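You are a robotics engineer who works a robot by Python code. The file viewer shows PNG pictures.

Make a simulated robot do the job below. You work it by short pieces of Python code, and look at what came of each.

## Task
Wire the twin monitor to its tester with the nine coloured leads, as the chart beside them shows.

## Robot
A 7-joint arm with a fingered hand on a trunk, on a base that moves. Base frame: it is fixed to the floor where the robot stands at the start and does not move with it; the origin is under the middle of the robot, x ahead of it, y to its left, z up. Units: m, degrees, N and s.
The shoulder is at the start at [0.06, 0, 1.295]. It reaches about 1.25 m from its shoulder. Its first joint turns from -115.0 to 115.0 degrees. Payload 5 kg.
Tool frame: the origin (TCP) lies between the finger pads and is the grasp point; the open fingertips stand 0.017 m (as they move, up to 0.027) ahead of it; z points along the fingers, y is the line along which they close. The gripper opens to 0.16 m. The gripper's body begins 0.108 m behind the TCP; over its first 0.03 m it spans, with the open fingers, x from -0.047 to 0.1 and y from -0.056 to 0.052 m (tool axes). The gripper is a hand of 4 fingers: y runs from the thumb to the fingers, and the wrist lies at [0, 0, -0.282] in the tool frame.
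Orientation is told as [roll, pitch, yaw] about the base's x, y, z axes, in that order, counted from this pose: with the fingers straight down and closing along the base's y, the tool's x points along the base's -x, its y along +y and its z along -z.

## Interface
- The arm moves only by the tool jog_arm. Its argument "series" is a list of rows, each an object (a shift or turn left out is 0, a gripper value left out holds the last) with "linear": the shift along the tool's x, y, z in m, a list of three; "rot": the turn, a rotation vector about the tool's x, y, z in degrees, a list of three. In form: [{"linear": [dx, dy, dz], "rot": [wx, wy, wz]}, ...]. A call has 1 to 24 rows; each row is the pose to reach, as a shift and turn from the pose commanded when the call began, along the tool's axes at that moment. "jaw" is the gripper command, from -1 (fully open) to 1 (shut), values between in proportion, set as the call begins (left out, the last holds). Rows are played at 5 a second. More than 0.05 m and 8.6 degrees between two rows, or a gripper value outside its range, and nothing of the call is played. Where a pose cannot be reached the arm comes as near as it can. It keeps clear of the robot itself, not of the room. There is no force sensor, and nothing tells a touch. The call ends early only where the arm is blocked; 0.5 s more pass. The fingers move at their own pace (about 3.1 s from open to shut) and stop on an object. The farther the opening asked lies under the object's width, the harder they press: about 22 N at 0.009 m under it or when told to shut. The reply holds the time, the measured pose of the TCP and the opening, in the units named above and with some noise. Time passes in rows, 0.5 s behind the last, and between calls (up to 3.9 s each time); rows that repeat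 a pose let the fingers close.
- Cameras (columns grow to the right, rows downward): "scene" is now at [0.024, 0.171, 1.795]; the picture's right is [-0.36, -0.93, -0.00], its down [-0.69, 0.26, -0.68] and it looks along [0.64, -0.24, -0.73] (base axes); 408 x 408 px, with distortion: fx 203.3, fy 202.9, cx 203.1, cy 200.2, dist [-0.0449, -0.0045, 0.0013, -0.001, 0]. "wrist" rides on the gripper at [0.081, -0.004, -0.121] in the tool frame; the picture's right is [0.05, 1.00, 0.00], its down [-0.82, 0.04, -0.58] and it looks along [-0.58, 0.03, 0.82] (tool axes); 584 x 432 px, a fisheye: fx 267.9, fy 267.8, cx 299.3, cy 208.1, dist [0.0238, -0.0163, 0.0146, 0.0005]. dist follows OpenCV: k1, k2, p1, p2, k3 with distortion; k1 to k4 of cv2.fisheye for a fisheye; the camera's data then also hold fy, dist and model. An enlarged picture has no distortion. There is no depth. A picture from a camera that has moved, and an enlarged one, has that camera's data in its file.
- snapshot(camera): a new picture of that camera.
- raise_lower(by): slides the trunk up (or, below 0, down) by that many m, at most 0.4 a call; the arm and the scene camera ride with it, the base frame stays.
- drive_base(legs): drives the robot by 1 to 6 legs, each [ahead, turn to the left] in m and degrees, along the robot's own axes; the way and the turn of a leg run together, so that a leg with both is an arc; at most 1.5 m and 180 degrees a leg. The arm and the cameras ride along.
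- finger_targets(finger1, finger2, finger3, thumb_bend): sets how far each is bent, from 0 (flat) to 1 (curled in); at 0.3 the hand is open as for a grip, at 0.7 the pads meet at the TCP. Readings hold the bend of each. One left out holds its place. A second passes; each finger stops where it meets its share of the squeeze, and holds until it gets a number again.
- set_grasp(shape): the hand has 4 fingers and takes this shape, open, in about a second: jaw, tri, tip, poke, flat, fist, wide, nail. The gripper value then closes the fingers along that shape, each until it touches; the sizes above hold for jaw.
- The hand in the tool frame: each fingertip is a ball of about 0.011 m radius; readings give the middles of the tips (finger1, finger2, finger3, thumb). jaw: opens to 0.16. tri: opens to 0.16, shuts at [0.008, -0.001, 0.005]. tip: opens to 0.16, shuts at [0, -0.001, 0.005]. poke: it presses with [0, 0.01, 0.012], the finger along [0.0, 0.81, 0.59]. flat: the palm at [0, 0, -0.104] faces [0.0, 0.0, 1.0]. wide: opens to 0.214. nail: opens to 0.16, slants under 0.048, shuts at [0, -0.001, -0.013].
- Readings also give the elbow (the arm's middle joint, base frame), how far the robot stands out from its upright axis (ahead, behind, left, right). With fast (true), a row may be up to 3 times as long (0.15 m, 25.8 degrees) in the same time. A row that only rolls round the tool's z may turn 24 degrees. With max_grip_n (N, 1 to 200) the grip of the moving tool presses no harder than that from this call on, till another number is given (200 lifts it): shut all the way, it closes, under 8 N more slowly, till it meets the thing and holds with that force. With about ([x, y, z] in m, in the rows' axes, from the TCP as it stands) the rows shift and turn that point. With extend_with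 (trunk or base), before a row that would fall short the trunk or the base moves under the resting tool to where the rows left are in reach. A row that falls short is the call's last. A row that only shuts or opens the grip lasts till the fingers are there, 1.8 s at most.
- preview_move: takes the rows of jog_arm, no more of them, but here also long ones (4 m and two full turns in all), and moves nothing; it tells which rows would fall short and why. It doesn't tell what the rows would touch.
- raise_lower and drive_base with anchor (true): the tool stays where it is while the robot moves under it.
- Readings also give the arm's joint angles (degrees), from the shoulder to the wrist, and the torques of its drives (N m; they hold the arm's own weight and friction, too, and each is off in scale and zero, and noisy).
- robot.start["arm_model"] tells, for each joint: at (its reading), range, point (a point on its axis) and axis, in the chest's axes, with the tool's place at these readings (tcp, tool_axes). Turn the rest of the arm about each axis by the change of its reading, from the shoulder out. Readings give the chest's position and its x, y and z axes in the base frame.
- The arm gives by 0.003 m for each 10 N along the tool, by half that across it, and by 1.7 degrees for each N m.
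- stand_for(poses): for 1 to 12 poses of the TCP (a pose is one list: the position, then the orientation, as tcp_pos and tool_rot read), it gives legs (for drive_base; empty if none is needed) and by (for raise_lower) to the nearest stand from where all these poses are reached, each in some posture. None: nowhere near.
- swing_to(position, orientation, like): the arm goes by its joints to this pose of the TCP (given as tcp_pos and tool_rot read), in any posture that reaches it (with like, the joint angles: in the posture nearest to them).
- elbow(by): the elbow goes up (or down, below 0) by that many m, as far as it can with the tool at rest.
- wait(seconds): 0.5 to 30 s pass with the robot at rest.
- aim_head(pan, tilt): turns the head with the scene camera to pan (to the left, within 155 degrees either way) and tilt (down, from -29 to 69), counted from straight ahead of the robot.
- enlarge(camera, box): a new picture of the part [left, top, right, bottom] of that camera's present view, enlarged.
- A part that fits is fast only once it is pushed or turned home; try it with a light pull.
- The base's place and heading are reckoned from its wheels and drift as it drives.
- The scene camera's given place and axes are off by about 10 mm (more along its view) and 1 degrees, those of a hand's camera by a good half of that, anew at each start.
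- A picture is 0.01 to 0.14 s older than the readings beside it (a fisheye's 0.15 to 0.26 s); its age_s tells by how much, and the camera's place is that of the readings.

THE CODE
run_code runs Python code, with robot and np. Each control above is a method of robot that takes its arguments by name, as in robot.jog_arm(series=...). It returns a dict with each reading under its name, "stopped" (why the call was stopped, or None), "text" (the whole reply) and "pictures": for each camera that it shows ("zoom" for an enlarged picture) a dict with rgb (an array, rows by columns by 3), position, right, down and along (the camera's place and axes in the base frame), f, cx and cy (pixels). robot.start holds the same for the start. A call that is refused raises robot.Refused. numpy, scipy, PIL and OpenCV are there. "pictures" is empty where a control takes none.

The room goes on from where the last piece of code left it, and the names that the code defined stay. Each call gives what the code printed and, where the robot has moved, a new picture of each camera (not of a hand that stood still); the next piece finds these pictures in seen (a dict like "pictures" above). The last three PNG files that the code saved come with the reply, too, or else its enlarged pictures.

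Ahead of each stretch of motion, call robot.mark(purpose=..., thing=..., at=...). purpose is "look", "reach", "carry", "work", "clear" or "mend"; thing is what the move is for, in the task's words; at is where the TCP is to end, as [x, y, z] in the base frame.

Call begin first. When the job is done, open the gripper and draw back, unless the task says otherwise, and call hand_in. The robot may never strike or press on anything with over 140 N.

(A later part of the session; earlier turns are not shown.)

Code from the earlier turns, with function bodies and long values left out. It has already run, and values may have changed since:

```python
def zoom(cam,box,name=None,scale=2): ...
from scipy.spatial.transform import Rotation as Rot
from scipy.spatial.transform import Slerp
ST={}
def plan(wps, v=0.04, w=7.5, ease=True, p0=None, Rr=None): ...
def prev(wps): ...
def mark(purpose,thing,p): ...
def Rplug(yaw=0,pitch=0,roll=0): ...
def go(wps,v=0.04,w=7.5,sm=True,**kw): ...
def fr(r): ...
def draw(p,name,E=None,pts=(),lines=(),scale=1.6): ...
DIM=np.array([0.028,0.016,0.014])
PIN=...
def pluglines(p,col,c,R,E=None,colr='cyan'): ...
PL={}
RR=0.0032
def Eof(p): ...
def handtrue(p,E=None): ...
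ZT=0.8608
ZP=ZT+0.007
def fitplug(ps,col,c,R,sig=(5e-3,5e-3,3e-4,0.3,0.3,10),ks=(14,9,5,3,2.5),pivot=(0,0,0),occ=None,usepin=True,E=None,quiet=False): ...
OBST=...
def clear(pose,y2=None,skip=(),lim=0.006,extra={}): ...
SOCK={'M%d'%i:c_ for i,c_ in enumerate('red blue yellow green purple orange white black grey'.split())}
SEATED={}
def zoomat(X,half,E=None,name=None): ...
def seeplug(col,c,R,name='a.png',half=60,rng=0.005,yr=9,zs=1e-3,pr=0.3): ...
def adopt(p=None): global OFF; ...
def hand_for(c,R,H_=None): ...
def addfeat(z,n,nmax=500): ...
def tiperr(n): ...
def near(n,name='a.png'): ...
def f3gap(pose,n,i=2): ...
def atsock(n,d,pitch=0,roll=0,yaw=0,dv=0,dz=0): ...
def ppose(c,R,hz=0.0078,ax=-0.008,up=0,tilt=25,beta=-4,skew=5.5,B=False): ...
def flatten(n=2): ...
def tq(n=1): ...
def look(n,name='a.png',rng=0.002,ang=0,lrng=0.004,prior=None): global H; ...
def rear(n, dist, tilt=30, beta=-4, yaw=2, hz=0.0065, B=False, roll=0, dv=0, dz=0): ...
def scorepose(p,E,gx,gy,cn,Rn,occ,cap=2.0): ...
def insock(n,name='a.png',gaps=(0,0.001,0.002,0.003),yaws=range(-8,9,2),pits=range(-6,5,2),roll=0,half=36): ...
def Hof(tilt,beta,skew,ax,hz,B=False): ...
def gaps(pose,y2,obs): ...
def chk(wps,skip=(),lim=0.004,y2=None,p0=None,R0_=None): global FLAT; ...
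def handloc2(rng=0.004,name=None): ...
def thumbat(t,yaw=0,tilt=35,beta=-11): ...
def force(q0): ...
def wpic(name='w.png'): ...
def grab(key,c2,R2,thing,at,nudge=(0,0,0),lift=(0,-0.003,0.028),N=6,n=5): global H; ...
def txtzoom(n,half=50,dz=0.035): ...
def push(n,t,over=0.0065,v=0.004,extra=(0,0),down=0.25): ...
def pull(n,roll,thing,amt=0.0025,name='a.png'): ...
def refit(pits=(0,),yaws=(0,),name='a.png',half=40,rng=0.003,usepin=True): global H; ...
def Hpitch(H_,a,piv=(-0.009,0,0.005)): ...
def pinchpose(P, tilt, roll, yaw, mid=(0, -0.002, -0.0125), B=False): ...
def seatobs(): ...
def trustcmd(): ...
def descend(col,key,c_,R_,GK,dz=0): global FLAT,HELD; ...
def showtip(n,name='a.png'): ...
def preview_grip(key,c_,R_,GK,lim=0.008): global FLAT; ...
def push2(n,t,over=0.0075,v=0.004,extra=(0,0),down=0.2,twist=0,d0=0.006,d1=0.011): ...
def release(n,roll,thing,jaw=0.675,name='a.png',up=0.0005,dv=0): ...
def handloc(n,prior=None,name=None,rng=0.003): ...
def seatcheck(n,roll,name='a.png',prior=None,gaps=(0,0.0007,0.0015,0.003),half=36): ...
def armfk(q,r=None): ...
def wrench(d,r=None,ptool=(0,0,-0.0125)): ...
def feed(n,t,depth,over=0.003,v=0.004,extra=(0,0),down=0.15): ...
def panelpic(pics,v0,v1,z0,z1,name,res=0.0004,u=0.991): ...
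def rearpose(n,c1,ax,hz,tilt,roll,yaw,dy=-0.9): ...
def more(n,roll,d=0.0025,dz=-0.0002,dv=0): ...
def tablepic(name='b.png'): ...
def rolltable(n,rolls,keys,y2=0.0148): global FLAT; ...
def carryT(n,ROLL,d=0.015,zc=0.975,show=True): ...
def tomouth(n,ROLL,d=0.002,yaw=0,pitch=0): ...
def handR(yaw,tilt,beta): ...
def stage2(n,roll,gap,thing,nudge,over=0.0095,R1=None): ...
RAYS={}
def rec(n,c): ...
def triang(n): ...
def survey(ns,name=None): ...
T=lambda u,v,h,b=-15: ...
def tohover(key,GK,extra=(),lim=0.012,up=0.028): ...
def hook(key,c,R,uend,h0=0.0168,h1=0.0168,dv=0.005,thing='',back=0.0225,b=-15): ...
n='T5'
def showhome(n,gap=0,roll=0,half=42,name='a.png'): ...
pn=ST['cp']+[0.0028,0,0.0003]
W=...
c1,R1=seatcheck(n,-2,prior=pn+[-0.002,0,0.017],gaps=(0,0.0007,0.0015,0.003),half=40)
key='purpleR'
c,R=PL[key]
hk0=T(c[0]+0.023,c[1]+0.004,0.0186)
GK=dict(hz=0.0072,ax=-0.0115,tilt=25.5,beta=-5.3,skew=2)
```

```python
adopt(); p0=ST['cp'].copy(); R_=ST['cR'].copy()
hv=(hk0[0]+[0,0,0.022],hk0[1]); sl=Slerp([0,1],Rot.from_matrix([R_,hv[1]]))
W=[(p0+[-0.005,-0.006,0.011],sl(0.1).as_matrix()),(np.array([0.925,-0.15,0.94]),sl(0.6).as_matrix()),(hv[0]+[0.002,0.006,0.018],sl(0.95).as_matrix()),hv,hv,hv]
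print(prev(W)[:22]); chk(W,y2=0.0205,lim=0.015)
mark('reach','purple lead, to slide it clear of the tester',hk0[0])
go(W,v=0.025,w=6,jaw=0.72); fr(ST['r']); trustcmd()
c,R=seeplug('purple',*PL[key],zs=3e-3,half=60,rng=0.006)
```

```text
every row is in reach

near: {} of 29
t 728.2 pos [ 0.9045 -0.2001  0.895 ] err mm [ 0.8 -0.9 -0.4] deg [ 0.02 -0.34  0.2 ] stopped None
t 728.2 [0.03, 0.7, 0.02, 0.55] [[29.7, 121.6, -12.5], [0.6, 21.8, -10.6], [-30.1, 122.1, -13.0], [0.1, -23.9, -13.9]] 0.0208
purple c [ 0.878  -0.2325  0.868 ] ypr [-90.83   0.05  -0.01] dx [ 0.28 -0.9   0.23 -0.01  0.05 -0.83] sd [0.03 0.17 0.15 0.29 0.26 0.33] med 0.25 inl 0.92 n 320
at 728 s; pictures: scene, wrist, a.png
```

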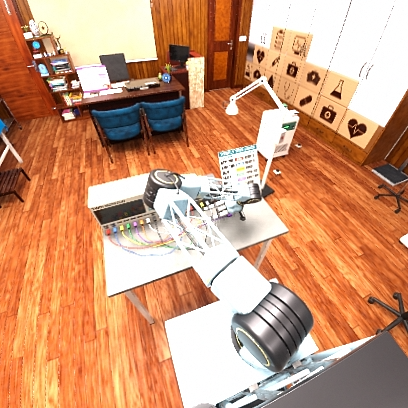

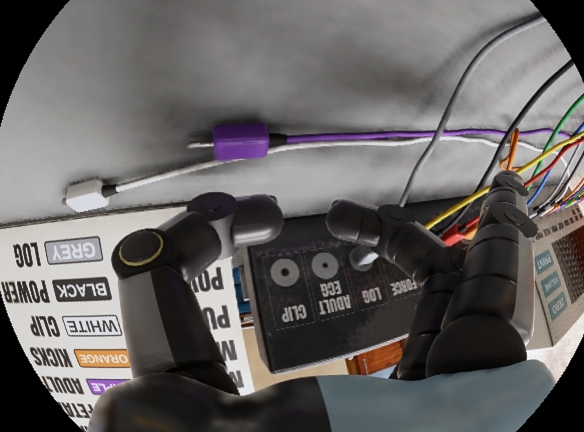

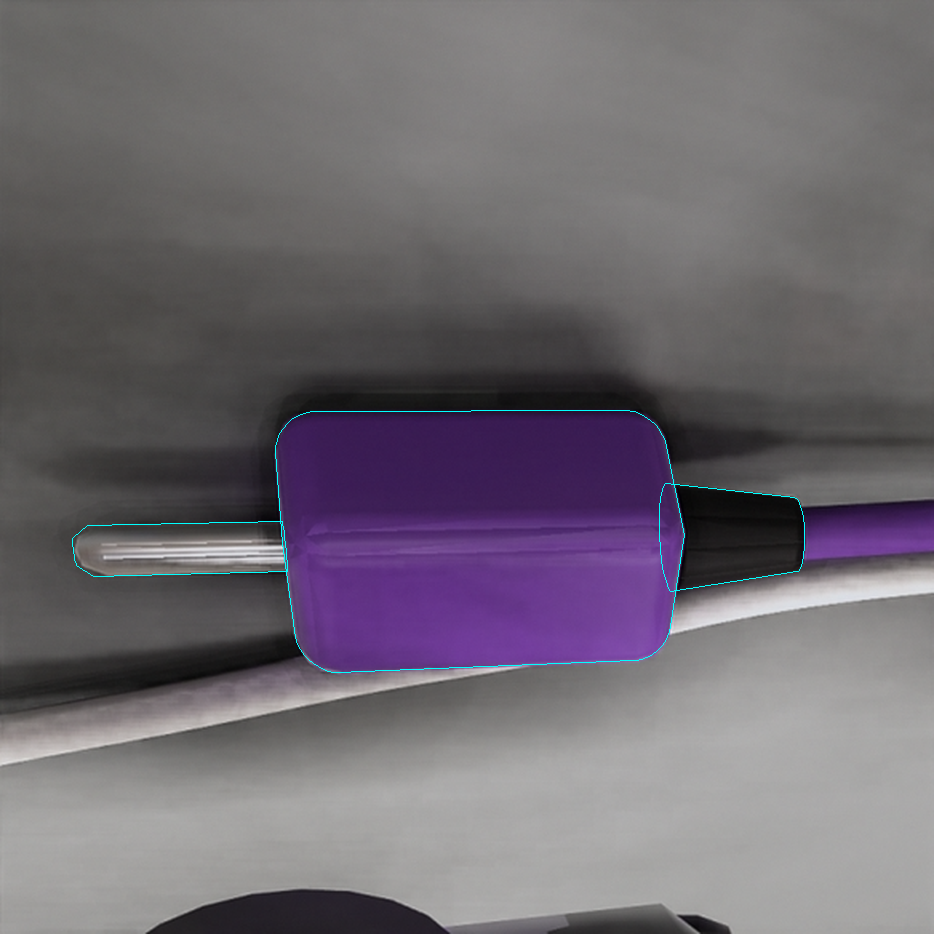

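```python
PL[key]=(c,R)
hook(key,c,R,0.815,h0=0.0186,h1=0.0168,dv=0.005,thing='purple lead, slid clear of the tester')
c,R=seeplug('purple',np.array([0.815,-0.228,ZP]),Rplug(-98,0,0),zs=3e-3,half=70,rng=0.008,yr=21)
```

```text
near: {'table-th.0': (5.5, 8)} of 20
t 731.7 pos [ 0.8461 -0.1946  0.8973] err mm [0.7 0.1 0.3] deg [ 0.29  0.1  -0.28] stopped None
purple c [ 0.8133 -0.224   0.872 ] ypr [-109.95    0.07   -0.03] dx [ 2.31 -3.81  4.15 -0.03  0.07  0.05] sd [0.09 0.19 0.2  0.3  0.28 0.37] med 0.28 inl 0.93 n 268
at 732 s; pictures: scene, wrist, a.png
```

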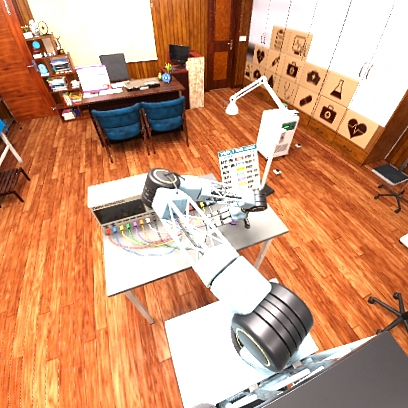

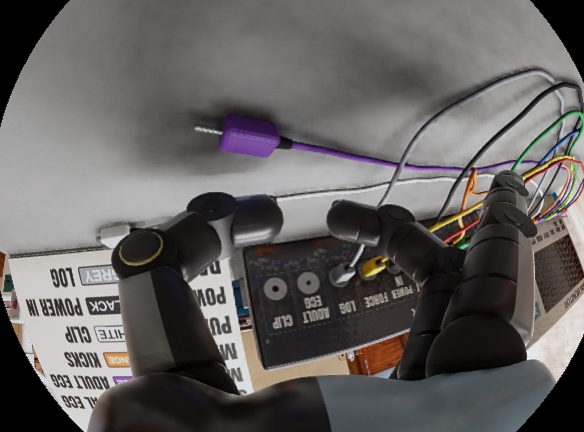

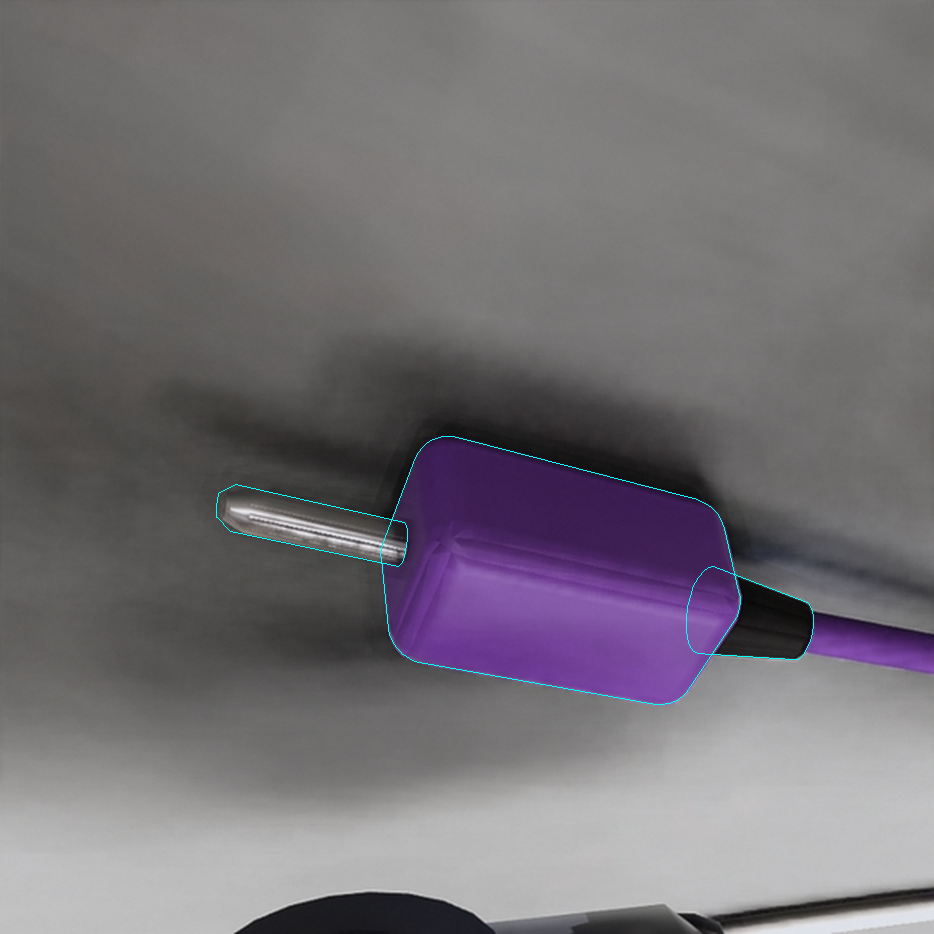

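```python
z=zoomat(np.array([c]),42); E=Eof(z)
for rl,zz in ((0,ZP),(90,ZT+0.0085)):
    c_,R_=fitplug(z,'purple',c.copy(),Rplug(-110,0,rl),sig=(5e-3,5e-3,5e-3,0.5,0.5,10),ks=(6,4,3,2.5),usepin=True)
    print(rl,c_)
    X=np.array([[x,y,zz_] for (x,y,zz_) in ((-0.011,-0.0077,0.0062),(0.011,-0.0077,0.0062))]) if rl==0 else np.array([[-0.011,-0.0062,0.0077],[0.011,-0.0062,0.0077]])
    Ry=Rplug(Rot.from_matrix(R_).as_euler('ZYX',degrees=True)[0],0,0)
    draw(z,'a.png' if rl==0 else 'b.png',E=E,lines=pluglines(z,'purple',c_,R_,E=E)+[(c_+X@Ry.T,'red')])
print(DIM,RR)
tablepic('c.png')
```

```text
purple c [ 0.8129 -0.224   0.8724] ypr [-110.04    0.05   -0.18] dx [ 0.14 -0.4   0.4  -0.18  0.05 -0.04] sd [0.04 0.09 0.09 0.41 0.27 0.27] med 0.16 inl 0.97 n 409
0 [ 0.8129 -0.224   0.8724]
purple c [ 0.8127 -0.2237  0.8725] ypr [-109.71    0.27   89.93] dx [-0.17  0.55  0.7  -0.07  0.29 -0.27] sd [0.05 0.12 0.12 0.48 0.35 0.38] med 0.40 inl 0.78 n 412
90 [ 0.8127 -0.2237  0.8725]
[0.028 0.016 0.014] 0.0032
at 732 s; pictures: a.png, b.png, c.png
```

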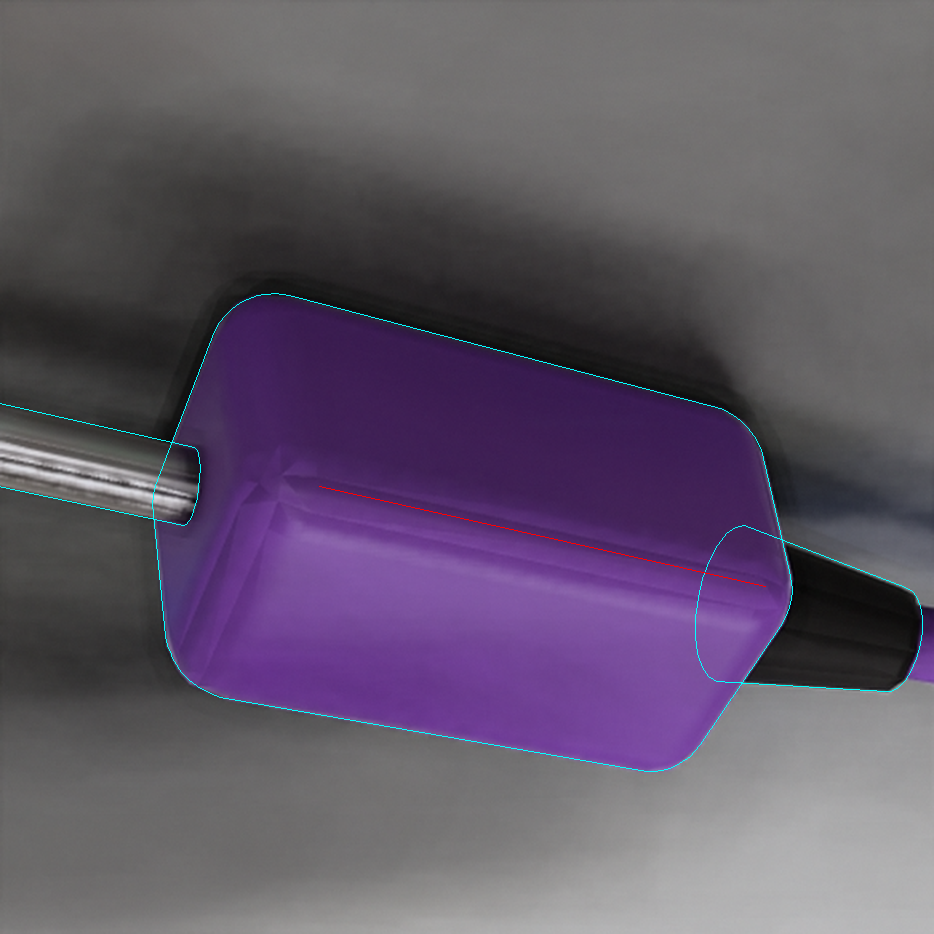

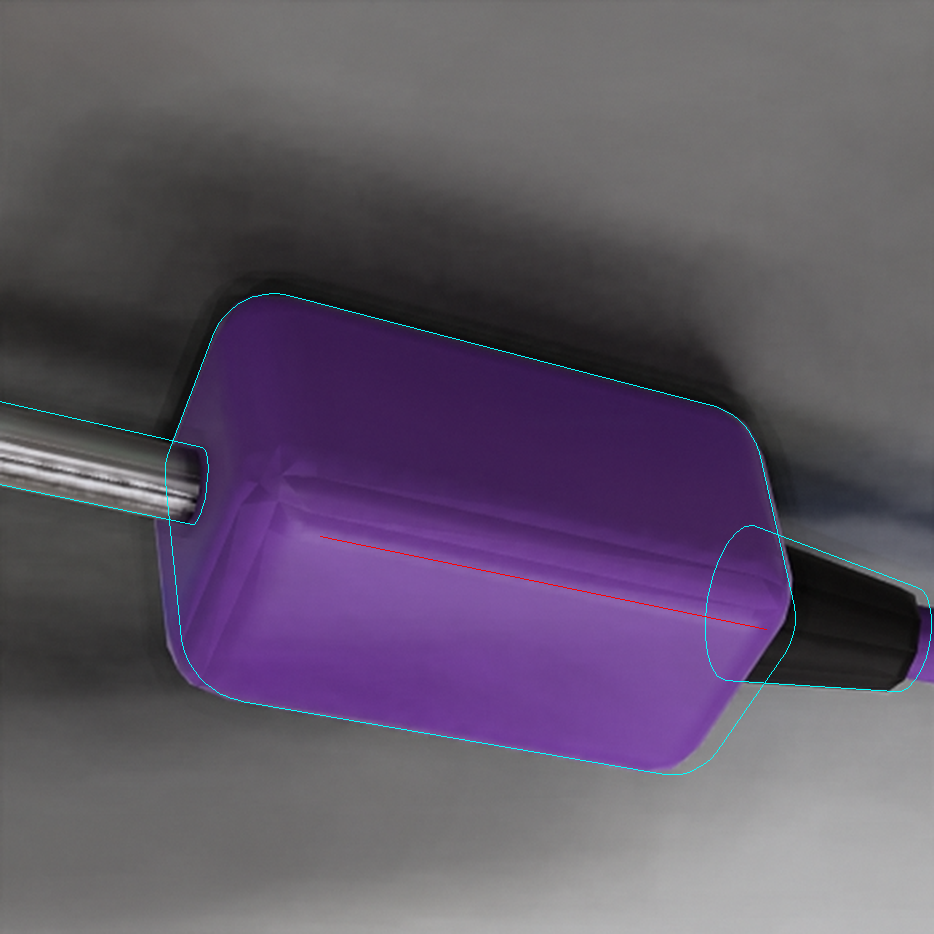

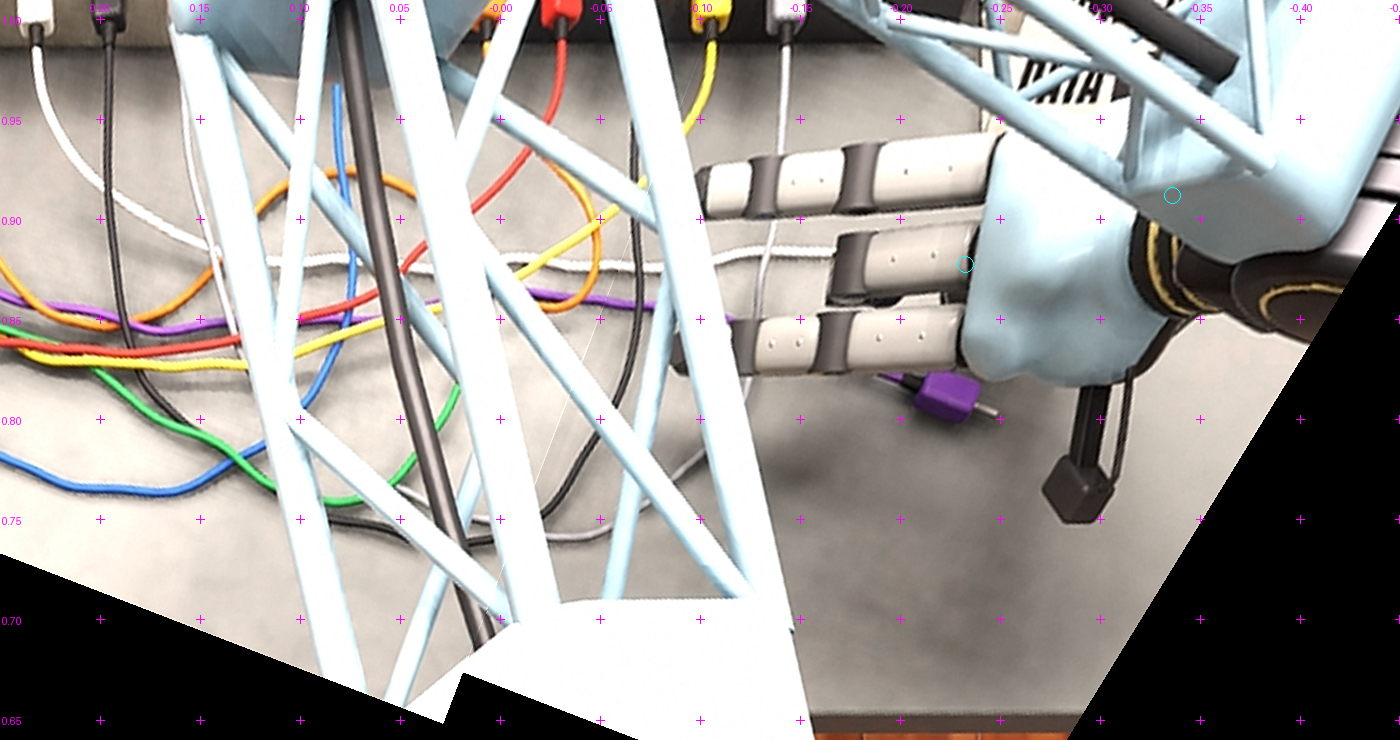

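```python
PL[key]=(np.array([0.8122,-0.2238,ZP]),Rplug(-110,0,0))
GK=dict(hz=0.0072,ax=-0.0115,tilt=25.5,beta=-5.3,skew=2)
p0=ST['cp'].copy(); R_=ST['cR'].copy()
W=tohover(key,GK,lim=0.025)
g=ppose(*PL[key],**GK); print('f1',g[0]+g[1]@np.array([0.03,0.125,-0.015]),'f3',g[0]+g[1]@np.array([-0.03,0.125,-0.015]))
for w in W: print(w[0].round(4))
ps=plan(W,0.03,8)
for q in ps[::2]: print(q[0].round(3),'f1',(q[0]+q[1]@np.array([0.03,0.125,-0.015])).round(3),'f3',(q[0]+q[1]@np.array([-0.03,0.125,-0.015])).round(3))
```

```text
{'hz': 0.0072, 'ax': -0.0115, 'tilt': 25.5, 'beta': -5.3, 'skew': 2} ['table-th.0 0.6', 'chart-f1.0 14.3']
    table {'th': 0.6, 'f1': 2.3, 'f2': 3.7, 'f3': 29.1, 'cam': 57.4}
every row is in reach

near: {'T6tail-f1.0': (5.8, 25)} of 40
f1 [ 0.9455 -0.2202  0.8748] f3 [ 0.9287 -0.2717  0.9007]
[ 0.826  -0.2067  0.9064]
[ 0.8165 -0.2187  0.8918]
[ 0.8165 -0.2187  0.8918]
[ 0.8165 -0.2187  0.8918]
[ 0.843 -0.196  0.898] f1 [ 0.81  -0.074  0.926] f3 [ 0.863 -0.081  0.954]
[ 0.838 -0.199  0.901] f1 [ 0.836 -0.073  0.928] f3 [ 0.887 -0.092  0.954]
[ 0.833 -0.202  0.903] f1 [ 0.863 -0.079  0.929] f3 [ 0.907 -0.109  0.954]
[ 0.828 -0.205  0.905] f1 [ 0.887 -0.092  0.929] f3 [ 0.924 -0.133  0.954]
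[ 0.825 -0.208  0.905] f1 [ 0.91  -0.113  0.926] f3 [ 0.936 -0.161  0.951]
[ 0.822 -0.211  0.901] f1 [ 0.928 -0.139  0.919] f3 [ 0.943 -0.192  0.944]
[ 0.82  -0.214  0.897] f1 [ 0.941 -0.17   0.913] f3 [ 0.943 -0.224  0.938]
[ 0.818 -0.217  0.894] f1 [ 0.946 -0.203  0.906] f3 [ 0.935 -0.256  0.932]
[ 0.817 -0.219  0.892] f1 [ 0.945 -0.22   0.903] f3 [ 0.929 -0.272  0.929]
at 732 s; pictures: scene, wrist
```

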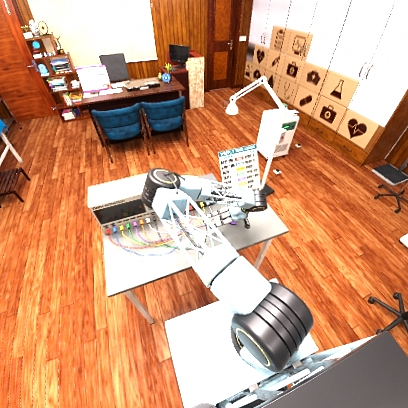

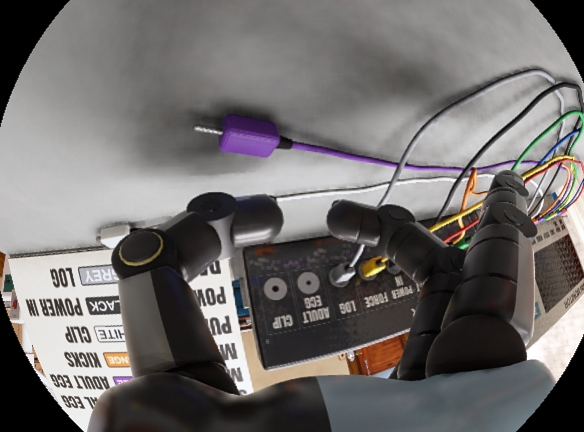

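```python
hv=W[-1]; sl=Slerp([0,1],Rot.from_matrix([ST['cR'],hv[1]]))
W=[(np.array([0.828,-0.203,0.912]),sl(0.35).as_matrix()),(np.array([0.818,-0.213,0.914]),sl(0.72).as_matrix()),hv,hv,hv]
print(prev(W)[:22]); chk(W,y2=0.0225,lim=0.02)
mark('reach','purple lead',g[0])
go(W,v=0.03,w=8,jaw=0.69); trustcmd(); fr(ST['r'])
c,R=seeplug('purple',*PL[key],zs=3e-3,half=60,rng=0.006)
```

```text
every row is in reach

near: {'T6tail-f1.0': (16.6, 26)} of 41
t 735.7 pos [ 0.8172 -0.2172  0.8922] err mm [0.7 1.5 0.3] deg [0.18 0.12 0.14] stopped None
t 735.7 [0.03, 0.7, 0.02, 0.54] [[29.7, 121.6, -12.5], [0.6, 21.8, -10.6], [-30.1, 122.1, -13.0], [-0.9, -25.1, -14.2]] 0.023
purple c [ 0.8114 -0.2266  0.8673] ypr [-110.06   -0.05    0.01] dx [ 0.29  0.03 -0.47  0.01 -0.05 -0.06] sd [0.4  0.08 0.28 0.27 0.27 0.23] med 0.21 inl 0.90 n 185
at 736 s; pictures: scene, wrist, a.png
```

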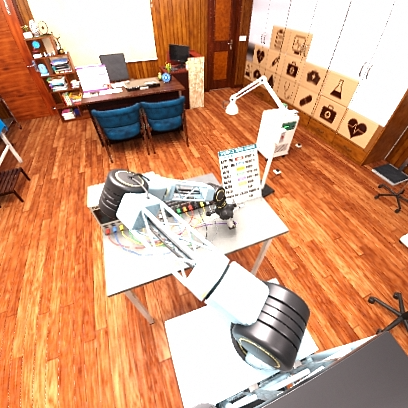

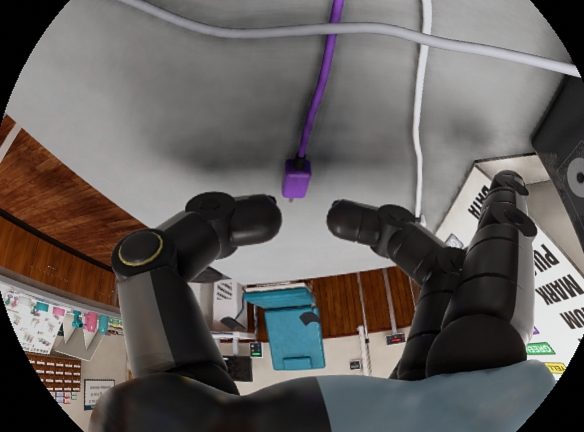

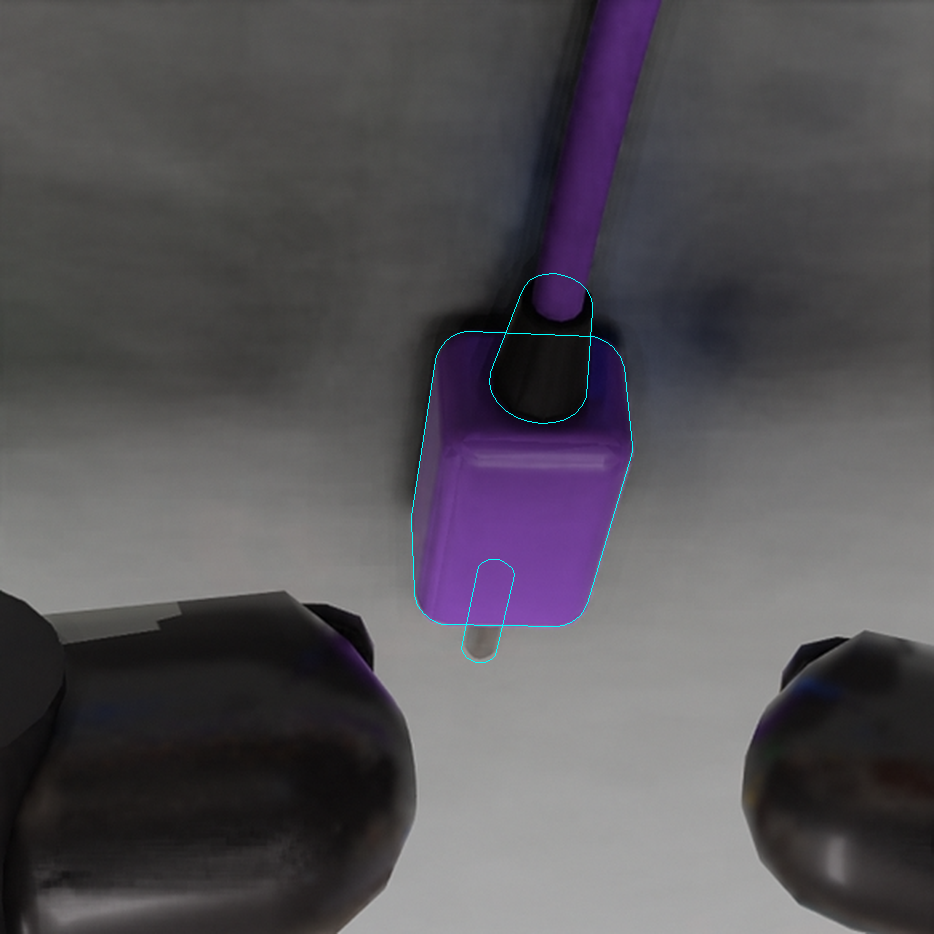

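```python
PL[key]=(c,R); g=ppose(c,R,**GK); f1=g[0]+g[1]@np.array([0.03,0.122,-0.0125]); print(f1)
z=zoomat(np.array([[0.949,-0.244,ZT]]),60)
a=np.linspace(0,2*np.pi,30)
draw(z,'a.png',E=Eof(z),pts=[(np.array([[0.949,-0.244,ZT]]),'red')],lines=[(np.c_[f1[0]+0.011*np.cos(a),f1[1]+0.011*np.sin(a),np.full(30,ZT)],'cyan'),(np.array([[0.949,-0.244,ZT],[0.99,-0.244,ZT]]),'red'),(np.array([[0.949,-0.244,ZT],[0.949,-0.28,ZT]]),'red')])
```

```text
[ 0.9417 -0.2233  0.8718]
at 736 s; pictures: a.png
```

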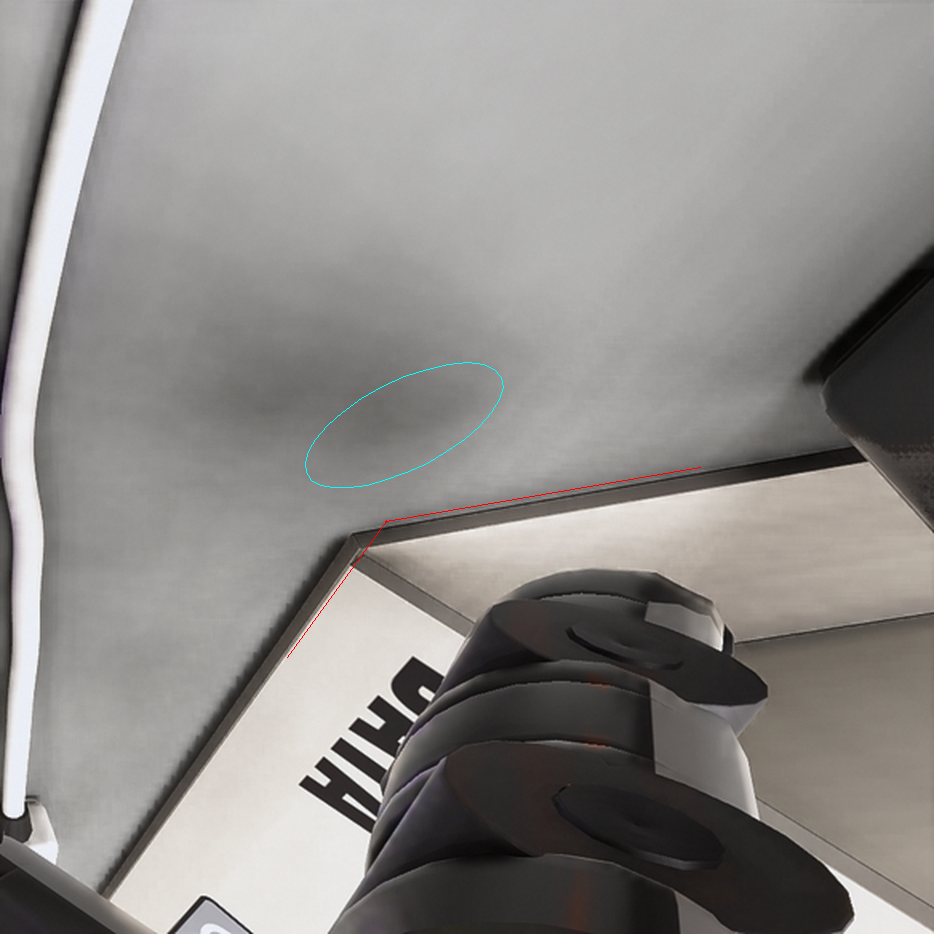

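```python
c2,R2,m=descend('purple',key,c,R,GK); fr(ST['r'])
```

```text
t 736.7 pos [ 0.8161 -0.222   0.8635] err mm [ 0.3 -0.5  0.1] deg [-0.44 -0.11  0.31] stopped None
purple c [ 0.8159 -0.2263  0.8675] ypr [-109.82    0.48   -0.13] dx [-1.04  0.16  0.26 -0.13  0.53  0.24] sd [0.23 0.05 0.12 0.26 0.2  0.12] med 0.24 inl 0.95 n 304
tips in plug: f2 [-12.6  22.9   7.1] th [ -9.2 -24.1   6.8] mid [-10.9  -0.6   6.9] f1 [-47.2 120.9   4.7]
t 736.7 [0.03, 0.7, 0.02, 0.54] [[29.7, 121.6, -12.5], [0.6, 21.8, -10.6], [-30.1, 122.1, -13.0], [-0.9, -25.1, -14.2]] 0.0232
at 737 s; pictures: scene, wrist, a.png
```

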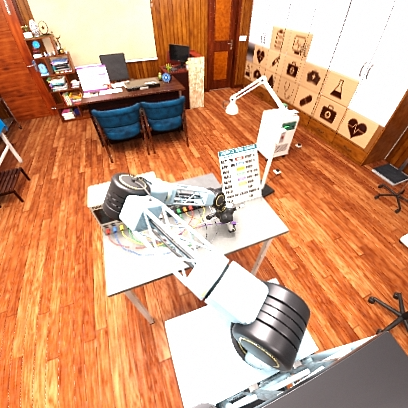

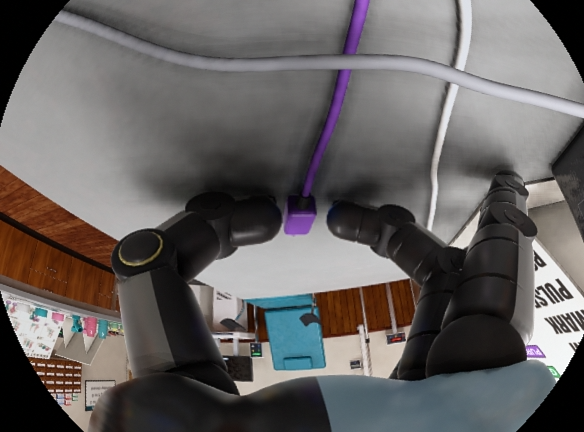

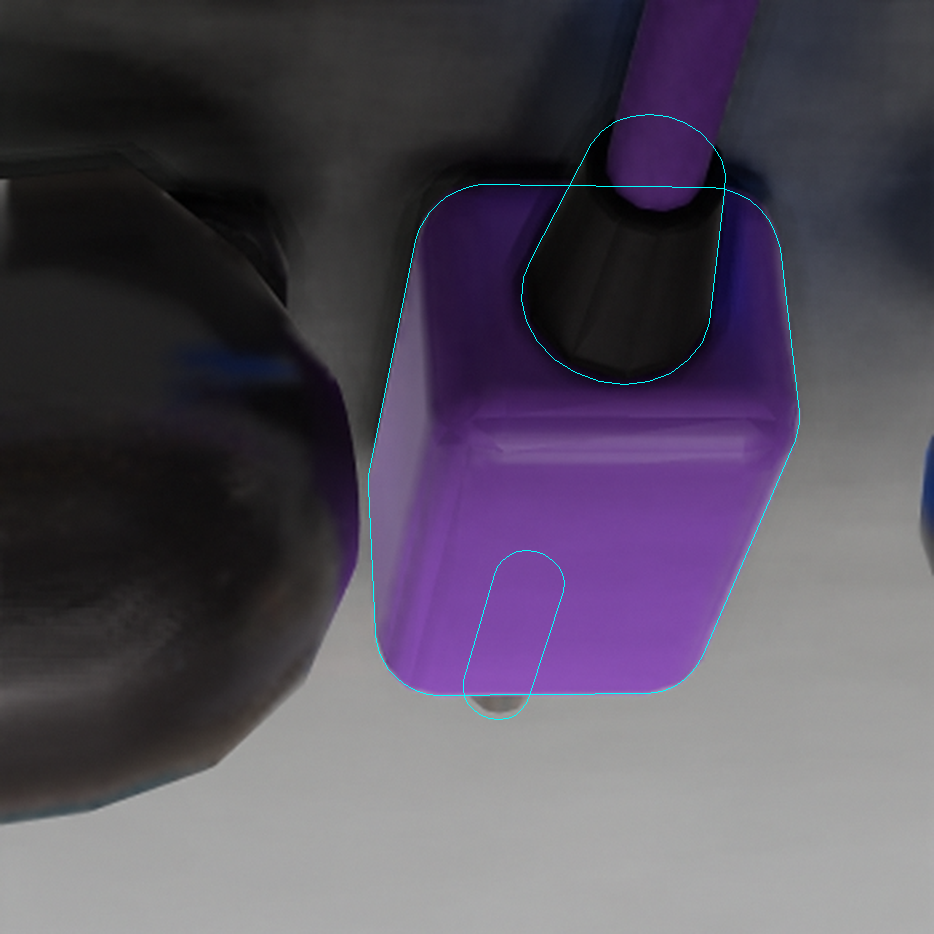

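```python
n='T7'; print(SOCK[n])
at=atsock(n,0.015)[0]
grab(key,c2,R2,'purple lead',at,nudge=(-0.0005,-0.0005,0),lift=(-0.002,0.002,0.028))
rolltable(n,(12,15,18,21,24),('T6','T6tail','T5','T5tail'))
FLAT=True
for roll in (15,18,21,24):
    hp=hand_for(*atsock(n,-PIN[SOCK[n]][0],roll=roll)); print(roll,gaps(hp,0.0148,{k:OBST[k] for k in ('chart','tester','table')}))
FLAT=None
```

```text
purple
t 738.8 pos [ 0.8167 -0.2218  0.8654] err mm [ 1.2 -1.   2. ] deg [-0.19 -0.76  0.07] stopped None
t 738.8 [0.11, 0.73, 0.24, 0.57] [[29.3, 113.9, -6.3], [0.1, 15.4, -12.0], [-30.2, 97.9, 3.0], [-0.1, -20.2, -14.0]] 0.0113
t 739.9 pos [ 0.8126 -0.22    0.89  ] err mm [-0.9 -1.2 -1.4] deg [-0.13  0.05  0.21] stopped None
t 739.9 [0.23, 0.73, 0.27, 0.57] [[30.6, 99.5, 3.0], [0.5, 14.6, -10.7], [-29.5, 93.7, 4.5], [-0.1, -20.2, -14.0]] 0.0103
purple c [ 0.8125 -0.2241  0.8934] ypr [-110.67    0.47   -1.69] dx [-0.43 -0.25  0.25 -1.3  -0.23 -0.75] sd [0.72 0.14 0.39 0.46 0.52 0.24] med 0.24 inl 0.98 n 140
tips in plug [[-11.9, 15.4, 7.4], [-9.7, -19.5, 6.7]] H [-6.4  -2.51 -1.07] tilt 25.8 change mm [-0.77 -0.46 -0.48] deg [-1.3  -0.23 -0.75]
12 T6 f2.0   5.9 | T6tail f2.0  12.1 | T5 f2.1  28.6 | T5tail f2.1  34.3 | table th.1  44.1 f3 [ 0.9812 -0.0512  0.9748] gap -0.3 f1 [ 0.928 -0.046  0.948]
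15 T6 f2.0   7.2 | T6tail f2.0  13.5 | T5 f2.1  30.8 | T5tail f2.1  36.6 | table th.1  41.9 f3 [ 0.9812 -0.0546  0.9807] gap -0.3 f1 [ 0.928 -0.048  0.954]
18 T6 f2.0   8.4 | T6tail f2.0  14.9 | T5 f2.1  33.1 | T5tail f2.1  38.8 | table th.1  39.8 f3 [ 0.9812 -0.0583  0.9863] gap -0.3 f1 [ 0.928 -0.051  0.96 ]
21 T6 f2.0   9.7 | T6tail f2.0  16.2 | T5 f2.1  35.3 | T5tail f2.1  41.1 | table th.1  37.6 f3 [ 0.9812 -0.0623  0.9918] gap -0.3 f1 [ 0.928 -0.053  0.966]
24 T6 f2.0  10.8 | T6tail f2.0  17.5 | T5 f2.1  37.6 | T5tail f2.1  43.4 | table th.1  35.4 f3 [ 0.9812 -0.0666  0.9971] gap -0.3 f1 [ 0.928 -0.056  0.972]
15 chart th.1  14.8 | tester f3.0  -0.2 | table th.1  41.9
18 chart th.1  12.8 | tester f3.0  -0.2 | table th.1  39.8
21 chart th.1  11.0 | tester f3.0  -0.2 | table th.1  37.6
24 chart th.1   9.1 | tester f3.0  -0.0 | table th.1  35.4
at 740 s; pictures: scene, wrist, a.png
```

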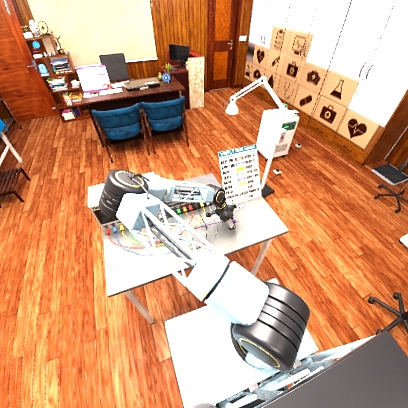

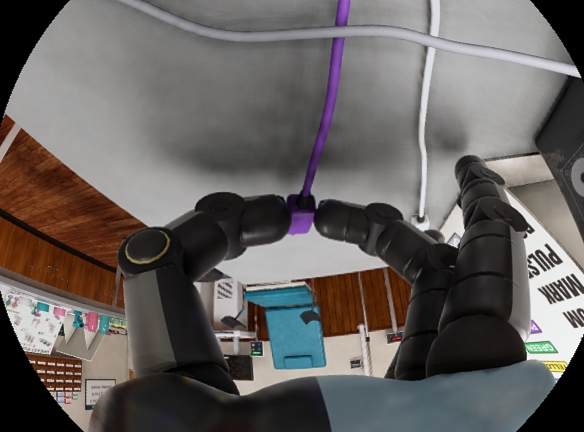

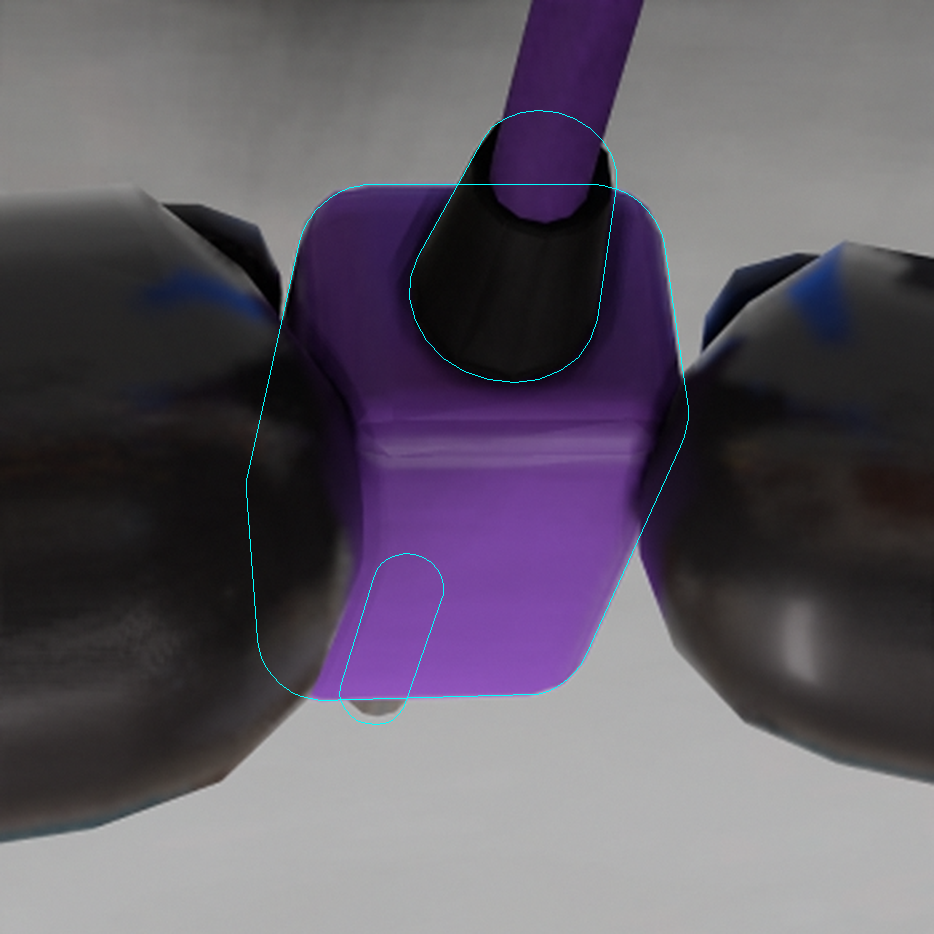

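```python
ROLL=14; adopt()
tgt=hand_for(*atsock(n,0.015,roll=ROLL)); p0=ST['cp']; sl=Slerp([0,1],Rot.from_matrix([ST['cR'],tgt[1]]))
pre=(tgt[0]+[-0.012,0,0.016],tgt[1])
W=[(p0+[0,0.002,0.012],ST['cR'],0.015),(np.array([0.816,-0.21,0.925]),sl(0.15).as_matrix()),(np.array([0.828,-0.192,0.938]),sl(0.55).as_matrix()),(np.array([0.872,-0.166,0.936]),sl(0.95).as_matrix()),pre,pre]
print(prev(W)[:22]); chk(W,y2=0.0159,lim=0.015)
for q in plan(W,0.03,8)[::2]+[pre]: print(q[0].round(3),'f1',(q[0]+q[1]@np.array([0.03,0.094,0.005])).round(3),'f3',(q[0]+q[1]@np.array([-0.03,0.094,0.005])).round(3))
```

```text
every row is in reach

near: {} of 49
[ 0.817 -0.218  0.902] f1 [ 0.915 -0.219  0.892] f3 [ 0.898 -0.271  0.918]
[ 0.816 -0.213  0.917] f1 [ 0.913 -0.195  0.91 ] f3 [ 0.906 -0.249  0.935]
[ 0.818 -0.207  0.927] f1 [ 0.909 -0.168  0.924] f3 [ 0.913 -0.223  0.947]
[ 0.822 -0.201  0.932] f1 [ 0.9   -0.141  0.932] f3 [ 0.918 -0.193  0.955]
[ 0.826 -0.195  0.936] f1 [ 0.886 -0.117  0.941] f3 [ 0.916 -0.164  0.963]
[ 0.835 -0.188  0.938] f1 [ 0.874 -0.097  0.946] f3 [ 0.913 -0.136  0.969]
[ 0.85  -0.179  0.937] f1 [ 0.864 -0.082  0.949] f3 [ 0.911 -0.11   0.972]
[ 0.865 -0.17   0.936] f1 [ 0.853 -0.073  0.951] f3 [ 0.905 -0.089  0.975]
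[ 0.892 -0.165  0.933] f1 [ 0.864 -0.071  0.948] f3 [ 0.918 -0.079  0.974]
[ 0.931 -0.162  0.926] f1 [ 0.898 -0.07   0.941] f3 [ 0.952 -0.074  0.967]
[ 0.931 -0.162  0.926] f1 [ 0.898 -0.07   0.941] f3 [ 0.952 -0.074  0.967]
at 740 s; pictures: scene, wrist
```

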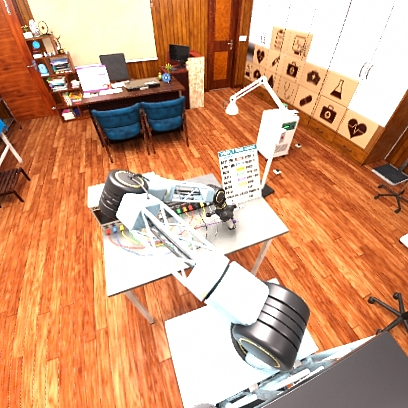

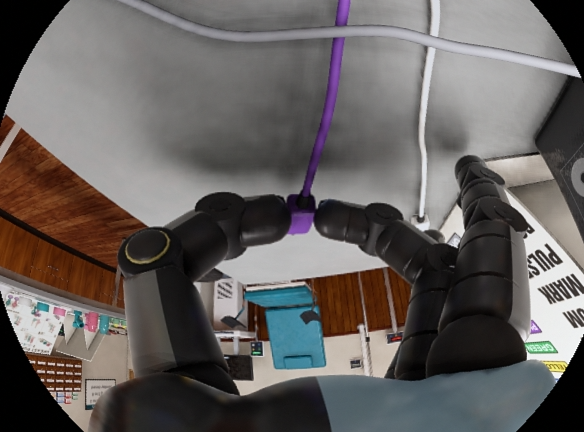

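```python
pre=(tgt[0]+[-0.002,0,0.003],tgt[1])
W=[(p0+[0,0.002,0.010],ST['cR'],0.015),(np.array([0.816,-0.21,0.919]),sl(0.15).as_matrix()),(np.array([0.828,-0.194,0.928]),sl(0.55).as_matrix()),(np.array([0.872,-0.168,0.924]),sl(0.95).as_matrix()),(pre[0]+[-0.014,0,0.003],pre[1]),pre,pre]
print(prev(W)[:22]); chk(W,y2=0.0159,lim=0.015)
mark('carry','purple lead, to the tester ADULT ECG socket',tgt[0])
go(W,v=0.03,w=8,jaw=1,max_grip_n=200); fr(ST['r'])
flatten(3)
look(n,name=None,rng=0.001,lrng=0.005); refit(); tiperr(n)
```

```text
every row is in reach

near: {} of 51
t 744.8 pos [ 0.9397 -0.163   0.9143] err mm [-1.7 -1.2  1.6] deg [-0.29 -0.15 -0.4 ] stopped None
t 744.8 [0.28, 0.73, 0.27, 0.58] [[29.3, 94.0, 3.7], [0.4, 13.7, -12.1], [-29.5, 93.7, 4.5], [0.5, -18.4, -14.3]] 0.0092
t 746.6 [0.0, 0.73, 0.01, 0.58] [[30.7, 127.0, -17.7], [0.4, 13.7, -12.1], [-29.9, 126.2, -16.5], [0.5, -18.4, -14.3]] 0.1331
locate dpos [-1.21  1.84  0.39] drot [-0.02  0.01  0.03] med 0.33 inl 0.79 n 1192 ['T7', 'T8', 'txt']
true-cmd [-3.02  0.63  1.93]
purple c [ 0.9434 -0.1637  0.9179] ypr [ 1.7  -2.38 15.76] dx [-0.56  0.9   0.14  2.14 -1.67  2.42] sd [0.87 0.2  0.48 0.43 0.67 0.29] med 0.21 inl 0.99 n 117
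tips in plug [[-11.0, 14.4, 8.2], [-10.6, -17.8, 7.7]] H [-6.06 -1.77 -1.36] tilt 24.4 change mm [-0.5   0.68  0.18] deg [ 2.14 -1.67  2.42]
finger gap 33.6
tip rel. hole mm [-20.58   1.99   6.47] ypr [ 1.52 -2.38 15.76]
purple c [ 0.9435 -0.1637  0.9178] ypr [ 1.78 -2.41 15.72] dx [ 0.13  0.01 -0.09 -0.04 -0.01  0.09] sd [0.9  0.16 0.53 0.5  0.7  0.32] med 0.20 inl 0.93 n 124
tilt 24.4
tips in plug: f2 [-11.1  14.4   8.3] th [-10.7 -17.8   7.8] mid [-10.9  -1.7   8.1] f1 [-45.9 126.5   9.6]
tip rel. hole mm [-20.45   2.07   6.41] ypr [ 1.6  -2.41 15.72]
at 747 s; pictures: scene, wrist, a.png
```

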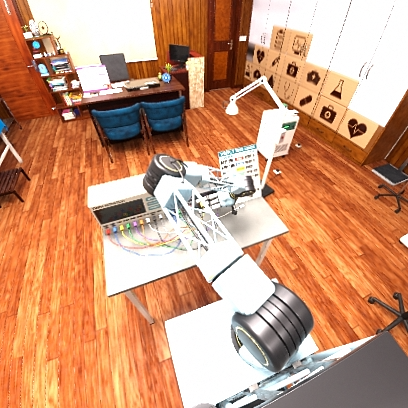

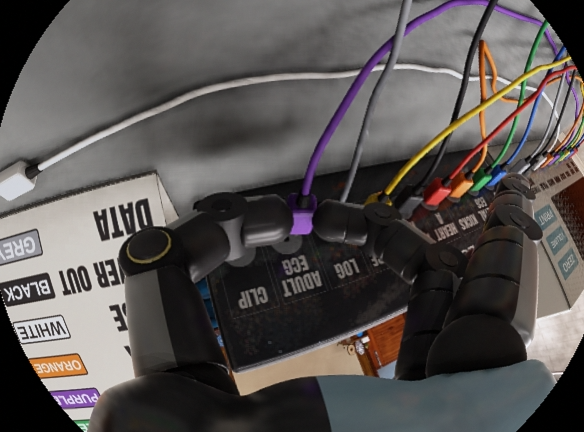

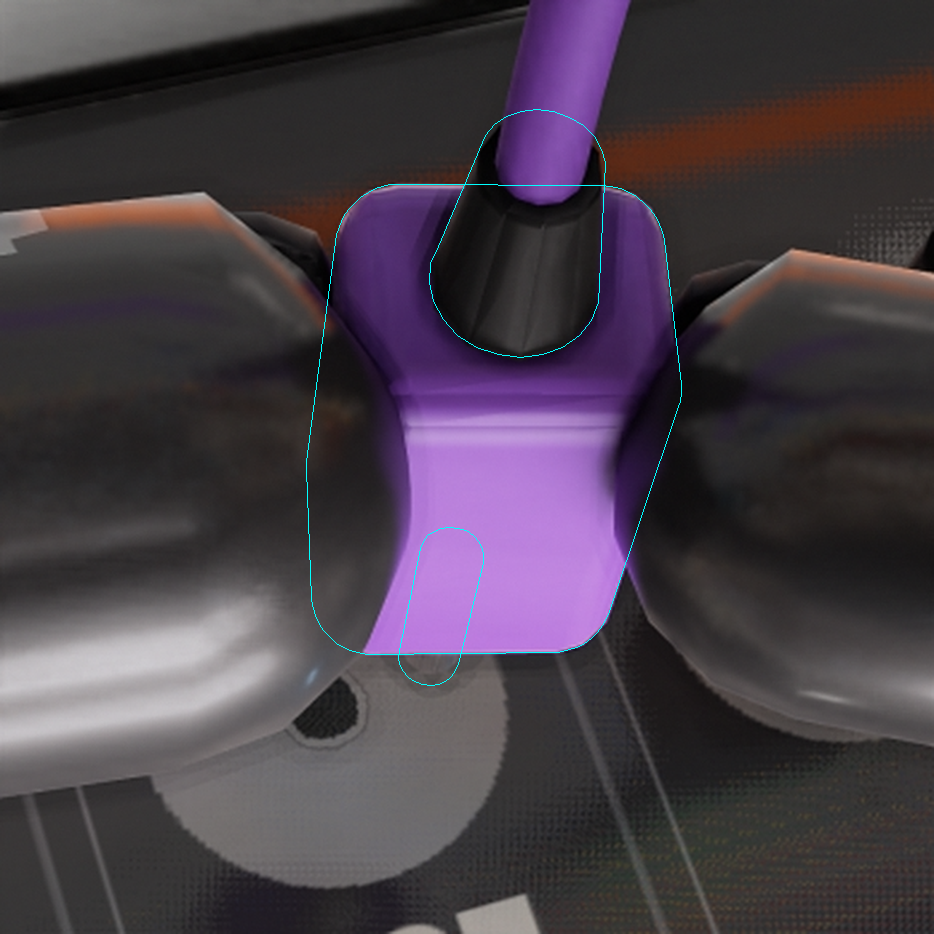

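```python
ROLL=15
try: addfeat(txtzoom(n,50,0.04),n)
except Exception as e: print('feat',e)
rolltable(n,(15,),('T6','T6tail','T5','T5tail'))
t=tomouth(n,ROLL,d=0.002,yaw=0.5)
```

```text
features 500
15 T6 f2.0   6.4 | T6tail f2.0  13.1 | T5 f2.1  29.2 | T5tail f2.1  35.3 | table th.1  43.7 f3 [ 0.988  -0.0531  0.976 ] gap -7.1 f1 [ 0.934 -0.046  0.951]
t 747.7 pos [ 0.9565 -0.1621  0.9098] err mm [-0.2  0.4  0.1] deg [-0.04  0.09  0.07] stopped None
t 747.7 [0.0, 0.73, 0.01, 0.58] [[30.7, 127.0, -17.7], [0.4, 13.7, -12.1], [-29.9, 126.2, -16.5], [0.5, -18.4, -14.3]] 0.1336
locate dpos [-2.09  0.41  0.69] drot [ 0.11 -0.    0.02] med 0.30 inl 0.86 n 1721 ['T7', 'T8', 'txt']
true-cmd [-1.07 -0.83  0.56]
purple c [ 0.9609 -0.1659  0.9131] ypr [ 0.76 -0.04 15.09] dx [ 0.07  0.03 -0.04  0.01 -0.13  0.01] sd [0.82 0.14 0.48 0.43 0.63 0.28] med 0.18 inl 1.00 n 119
tips in plug [[-11.2, 14.4, 8.4], [-10.8, -17.8, 7.9]] H [-6.19 -1.75 -1.15] tilt 24.3 change mm [ 0.07  0.03 -0.04] deg [ 0.01 -0.13  0.01]
finger gap 11.4
tip rel. hole mm [-3.   -0.74  0.54] ypr [ 0.57 -0.04 15.09]
purple c [ 0.9609 -0.1659  0.9131] ypr [ 0.74  0.14 15.11] dx [-0.03 -0.04 -0.01  0.02  0.17 -0.07] sd [0.86 0.15 0.51 0.45 0.67 0.29] med 0.34 inl 0.90 n 136
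tilt 24.4
tips in plug: f2 [-11.2  14.4   8.4] th [-10.8 -17.8   7.9] mid [-11.   -1.7   8.1] f1 [-46.1 126.5   9.5]
tip rel. hole mm [-3.02 -0.79  0.43] ypr [ 0.55  0.14 15.11]
at 748 s; pictures: scene, wrist, a.png
```

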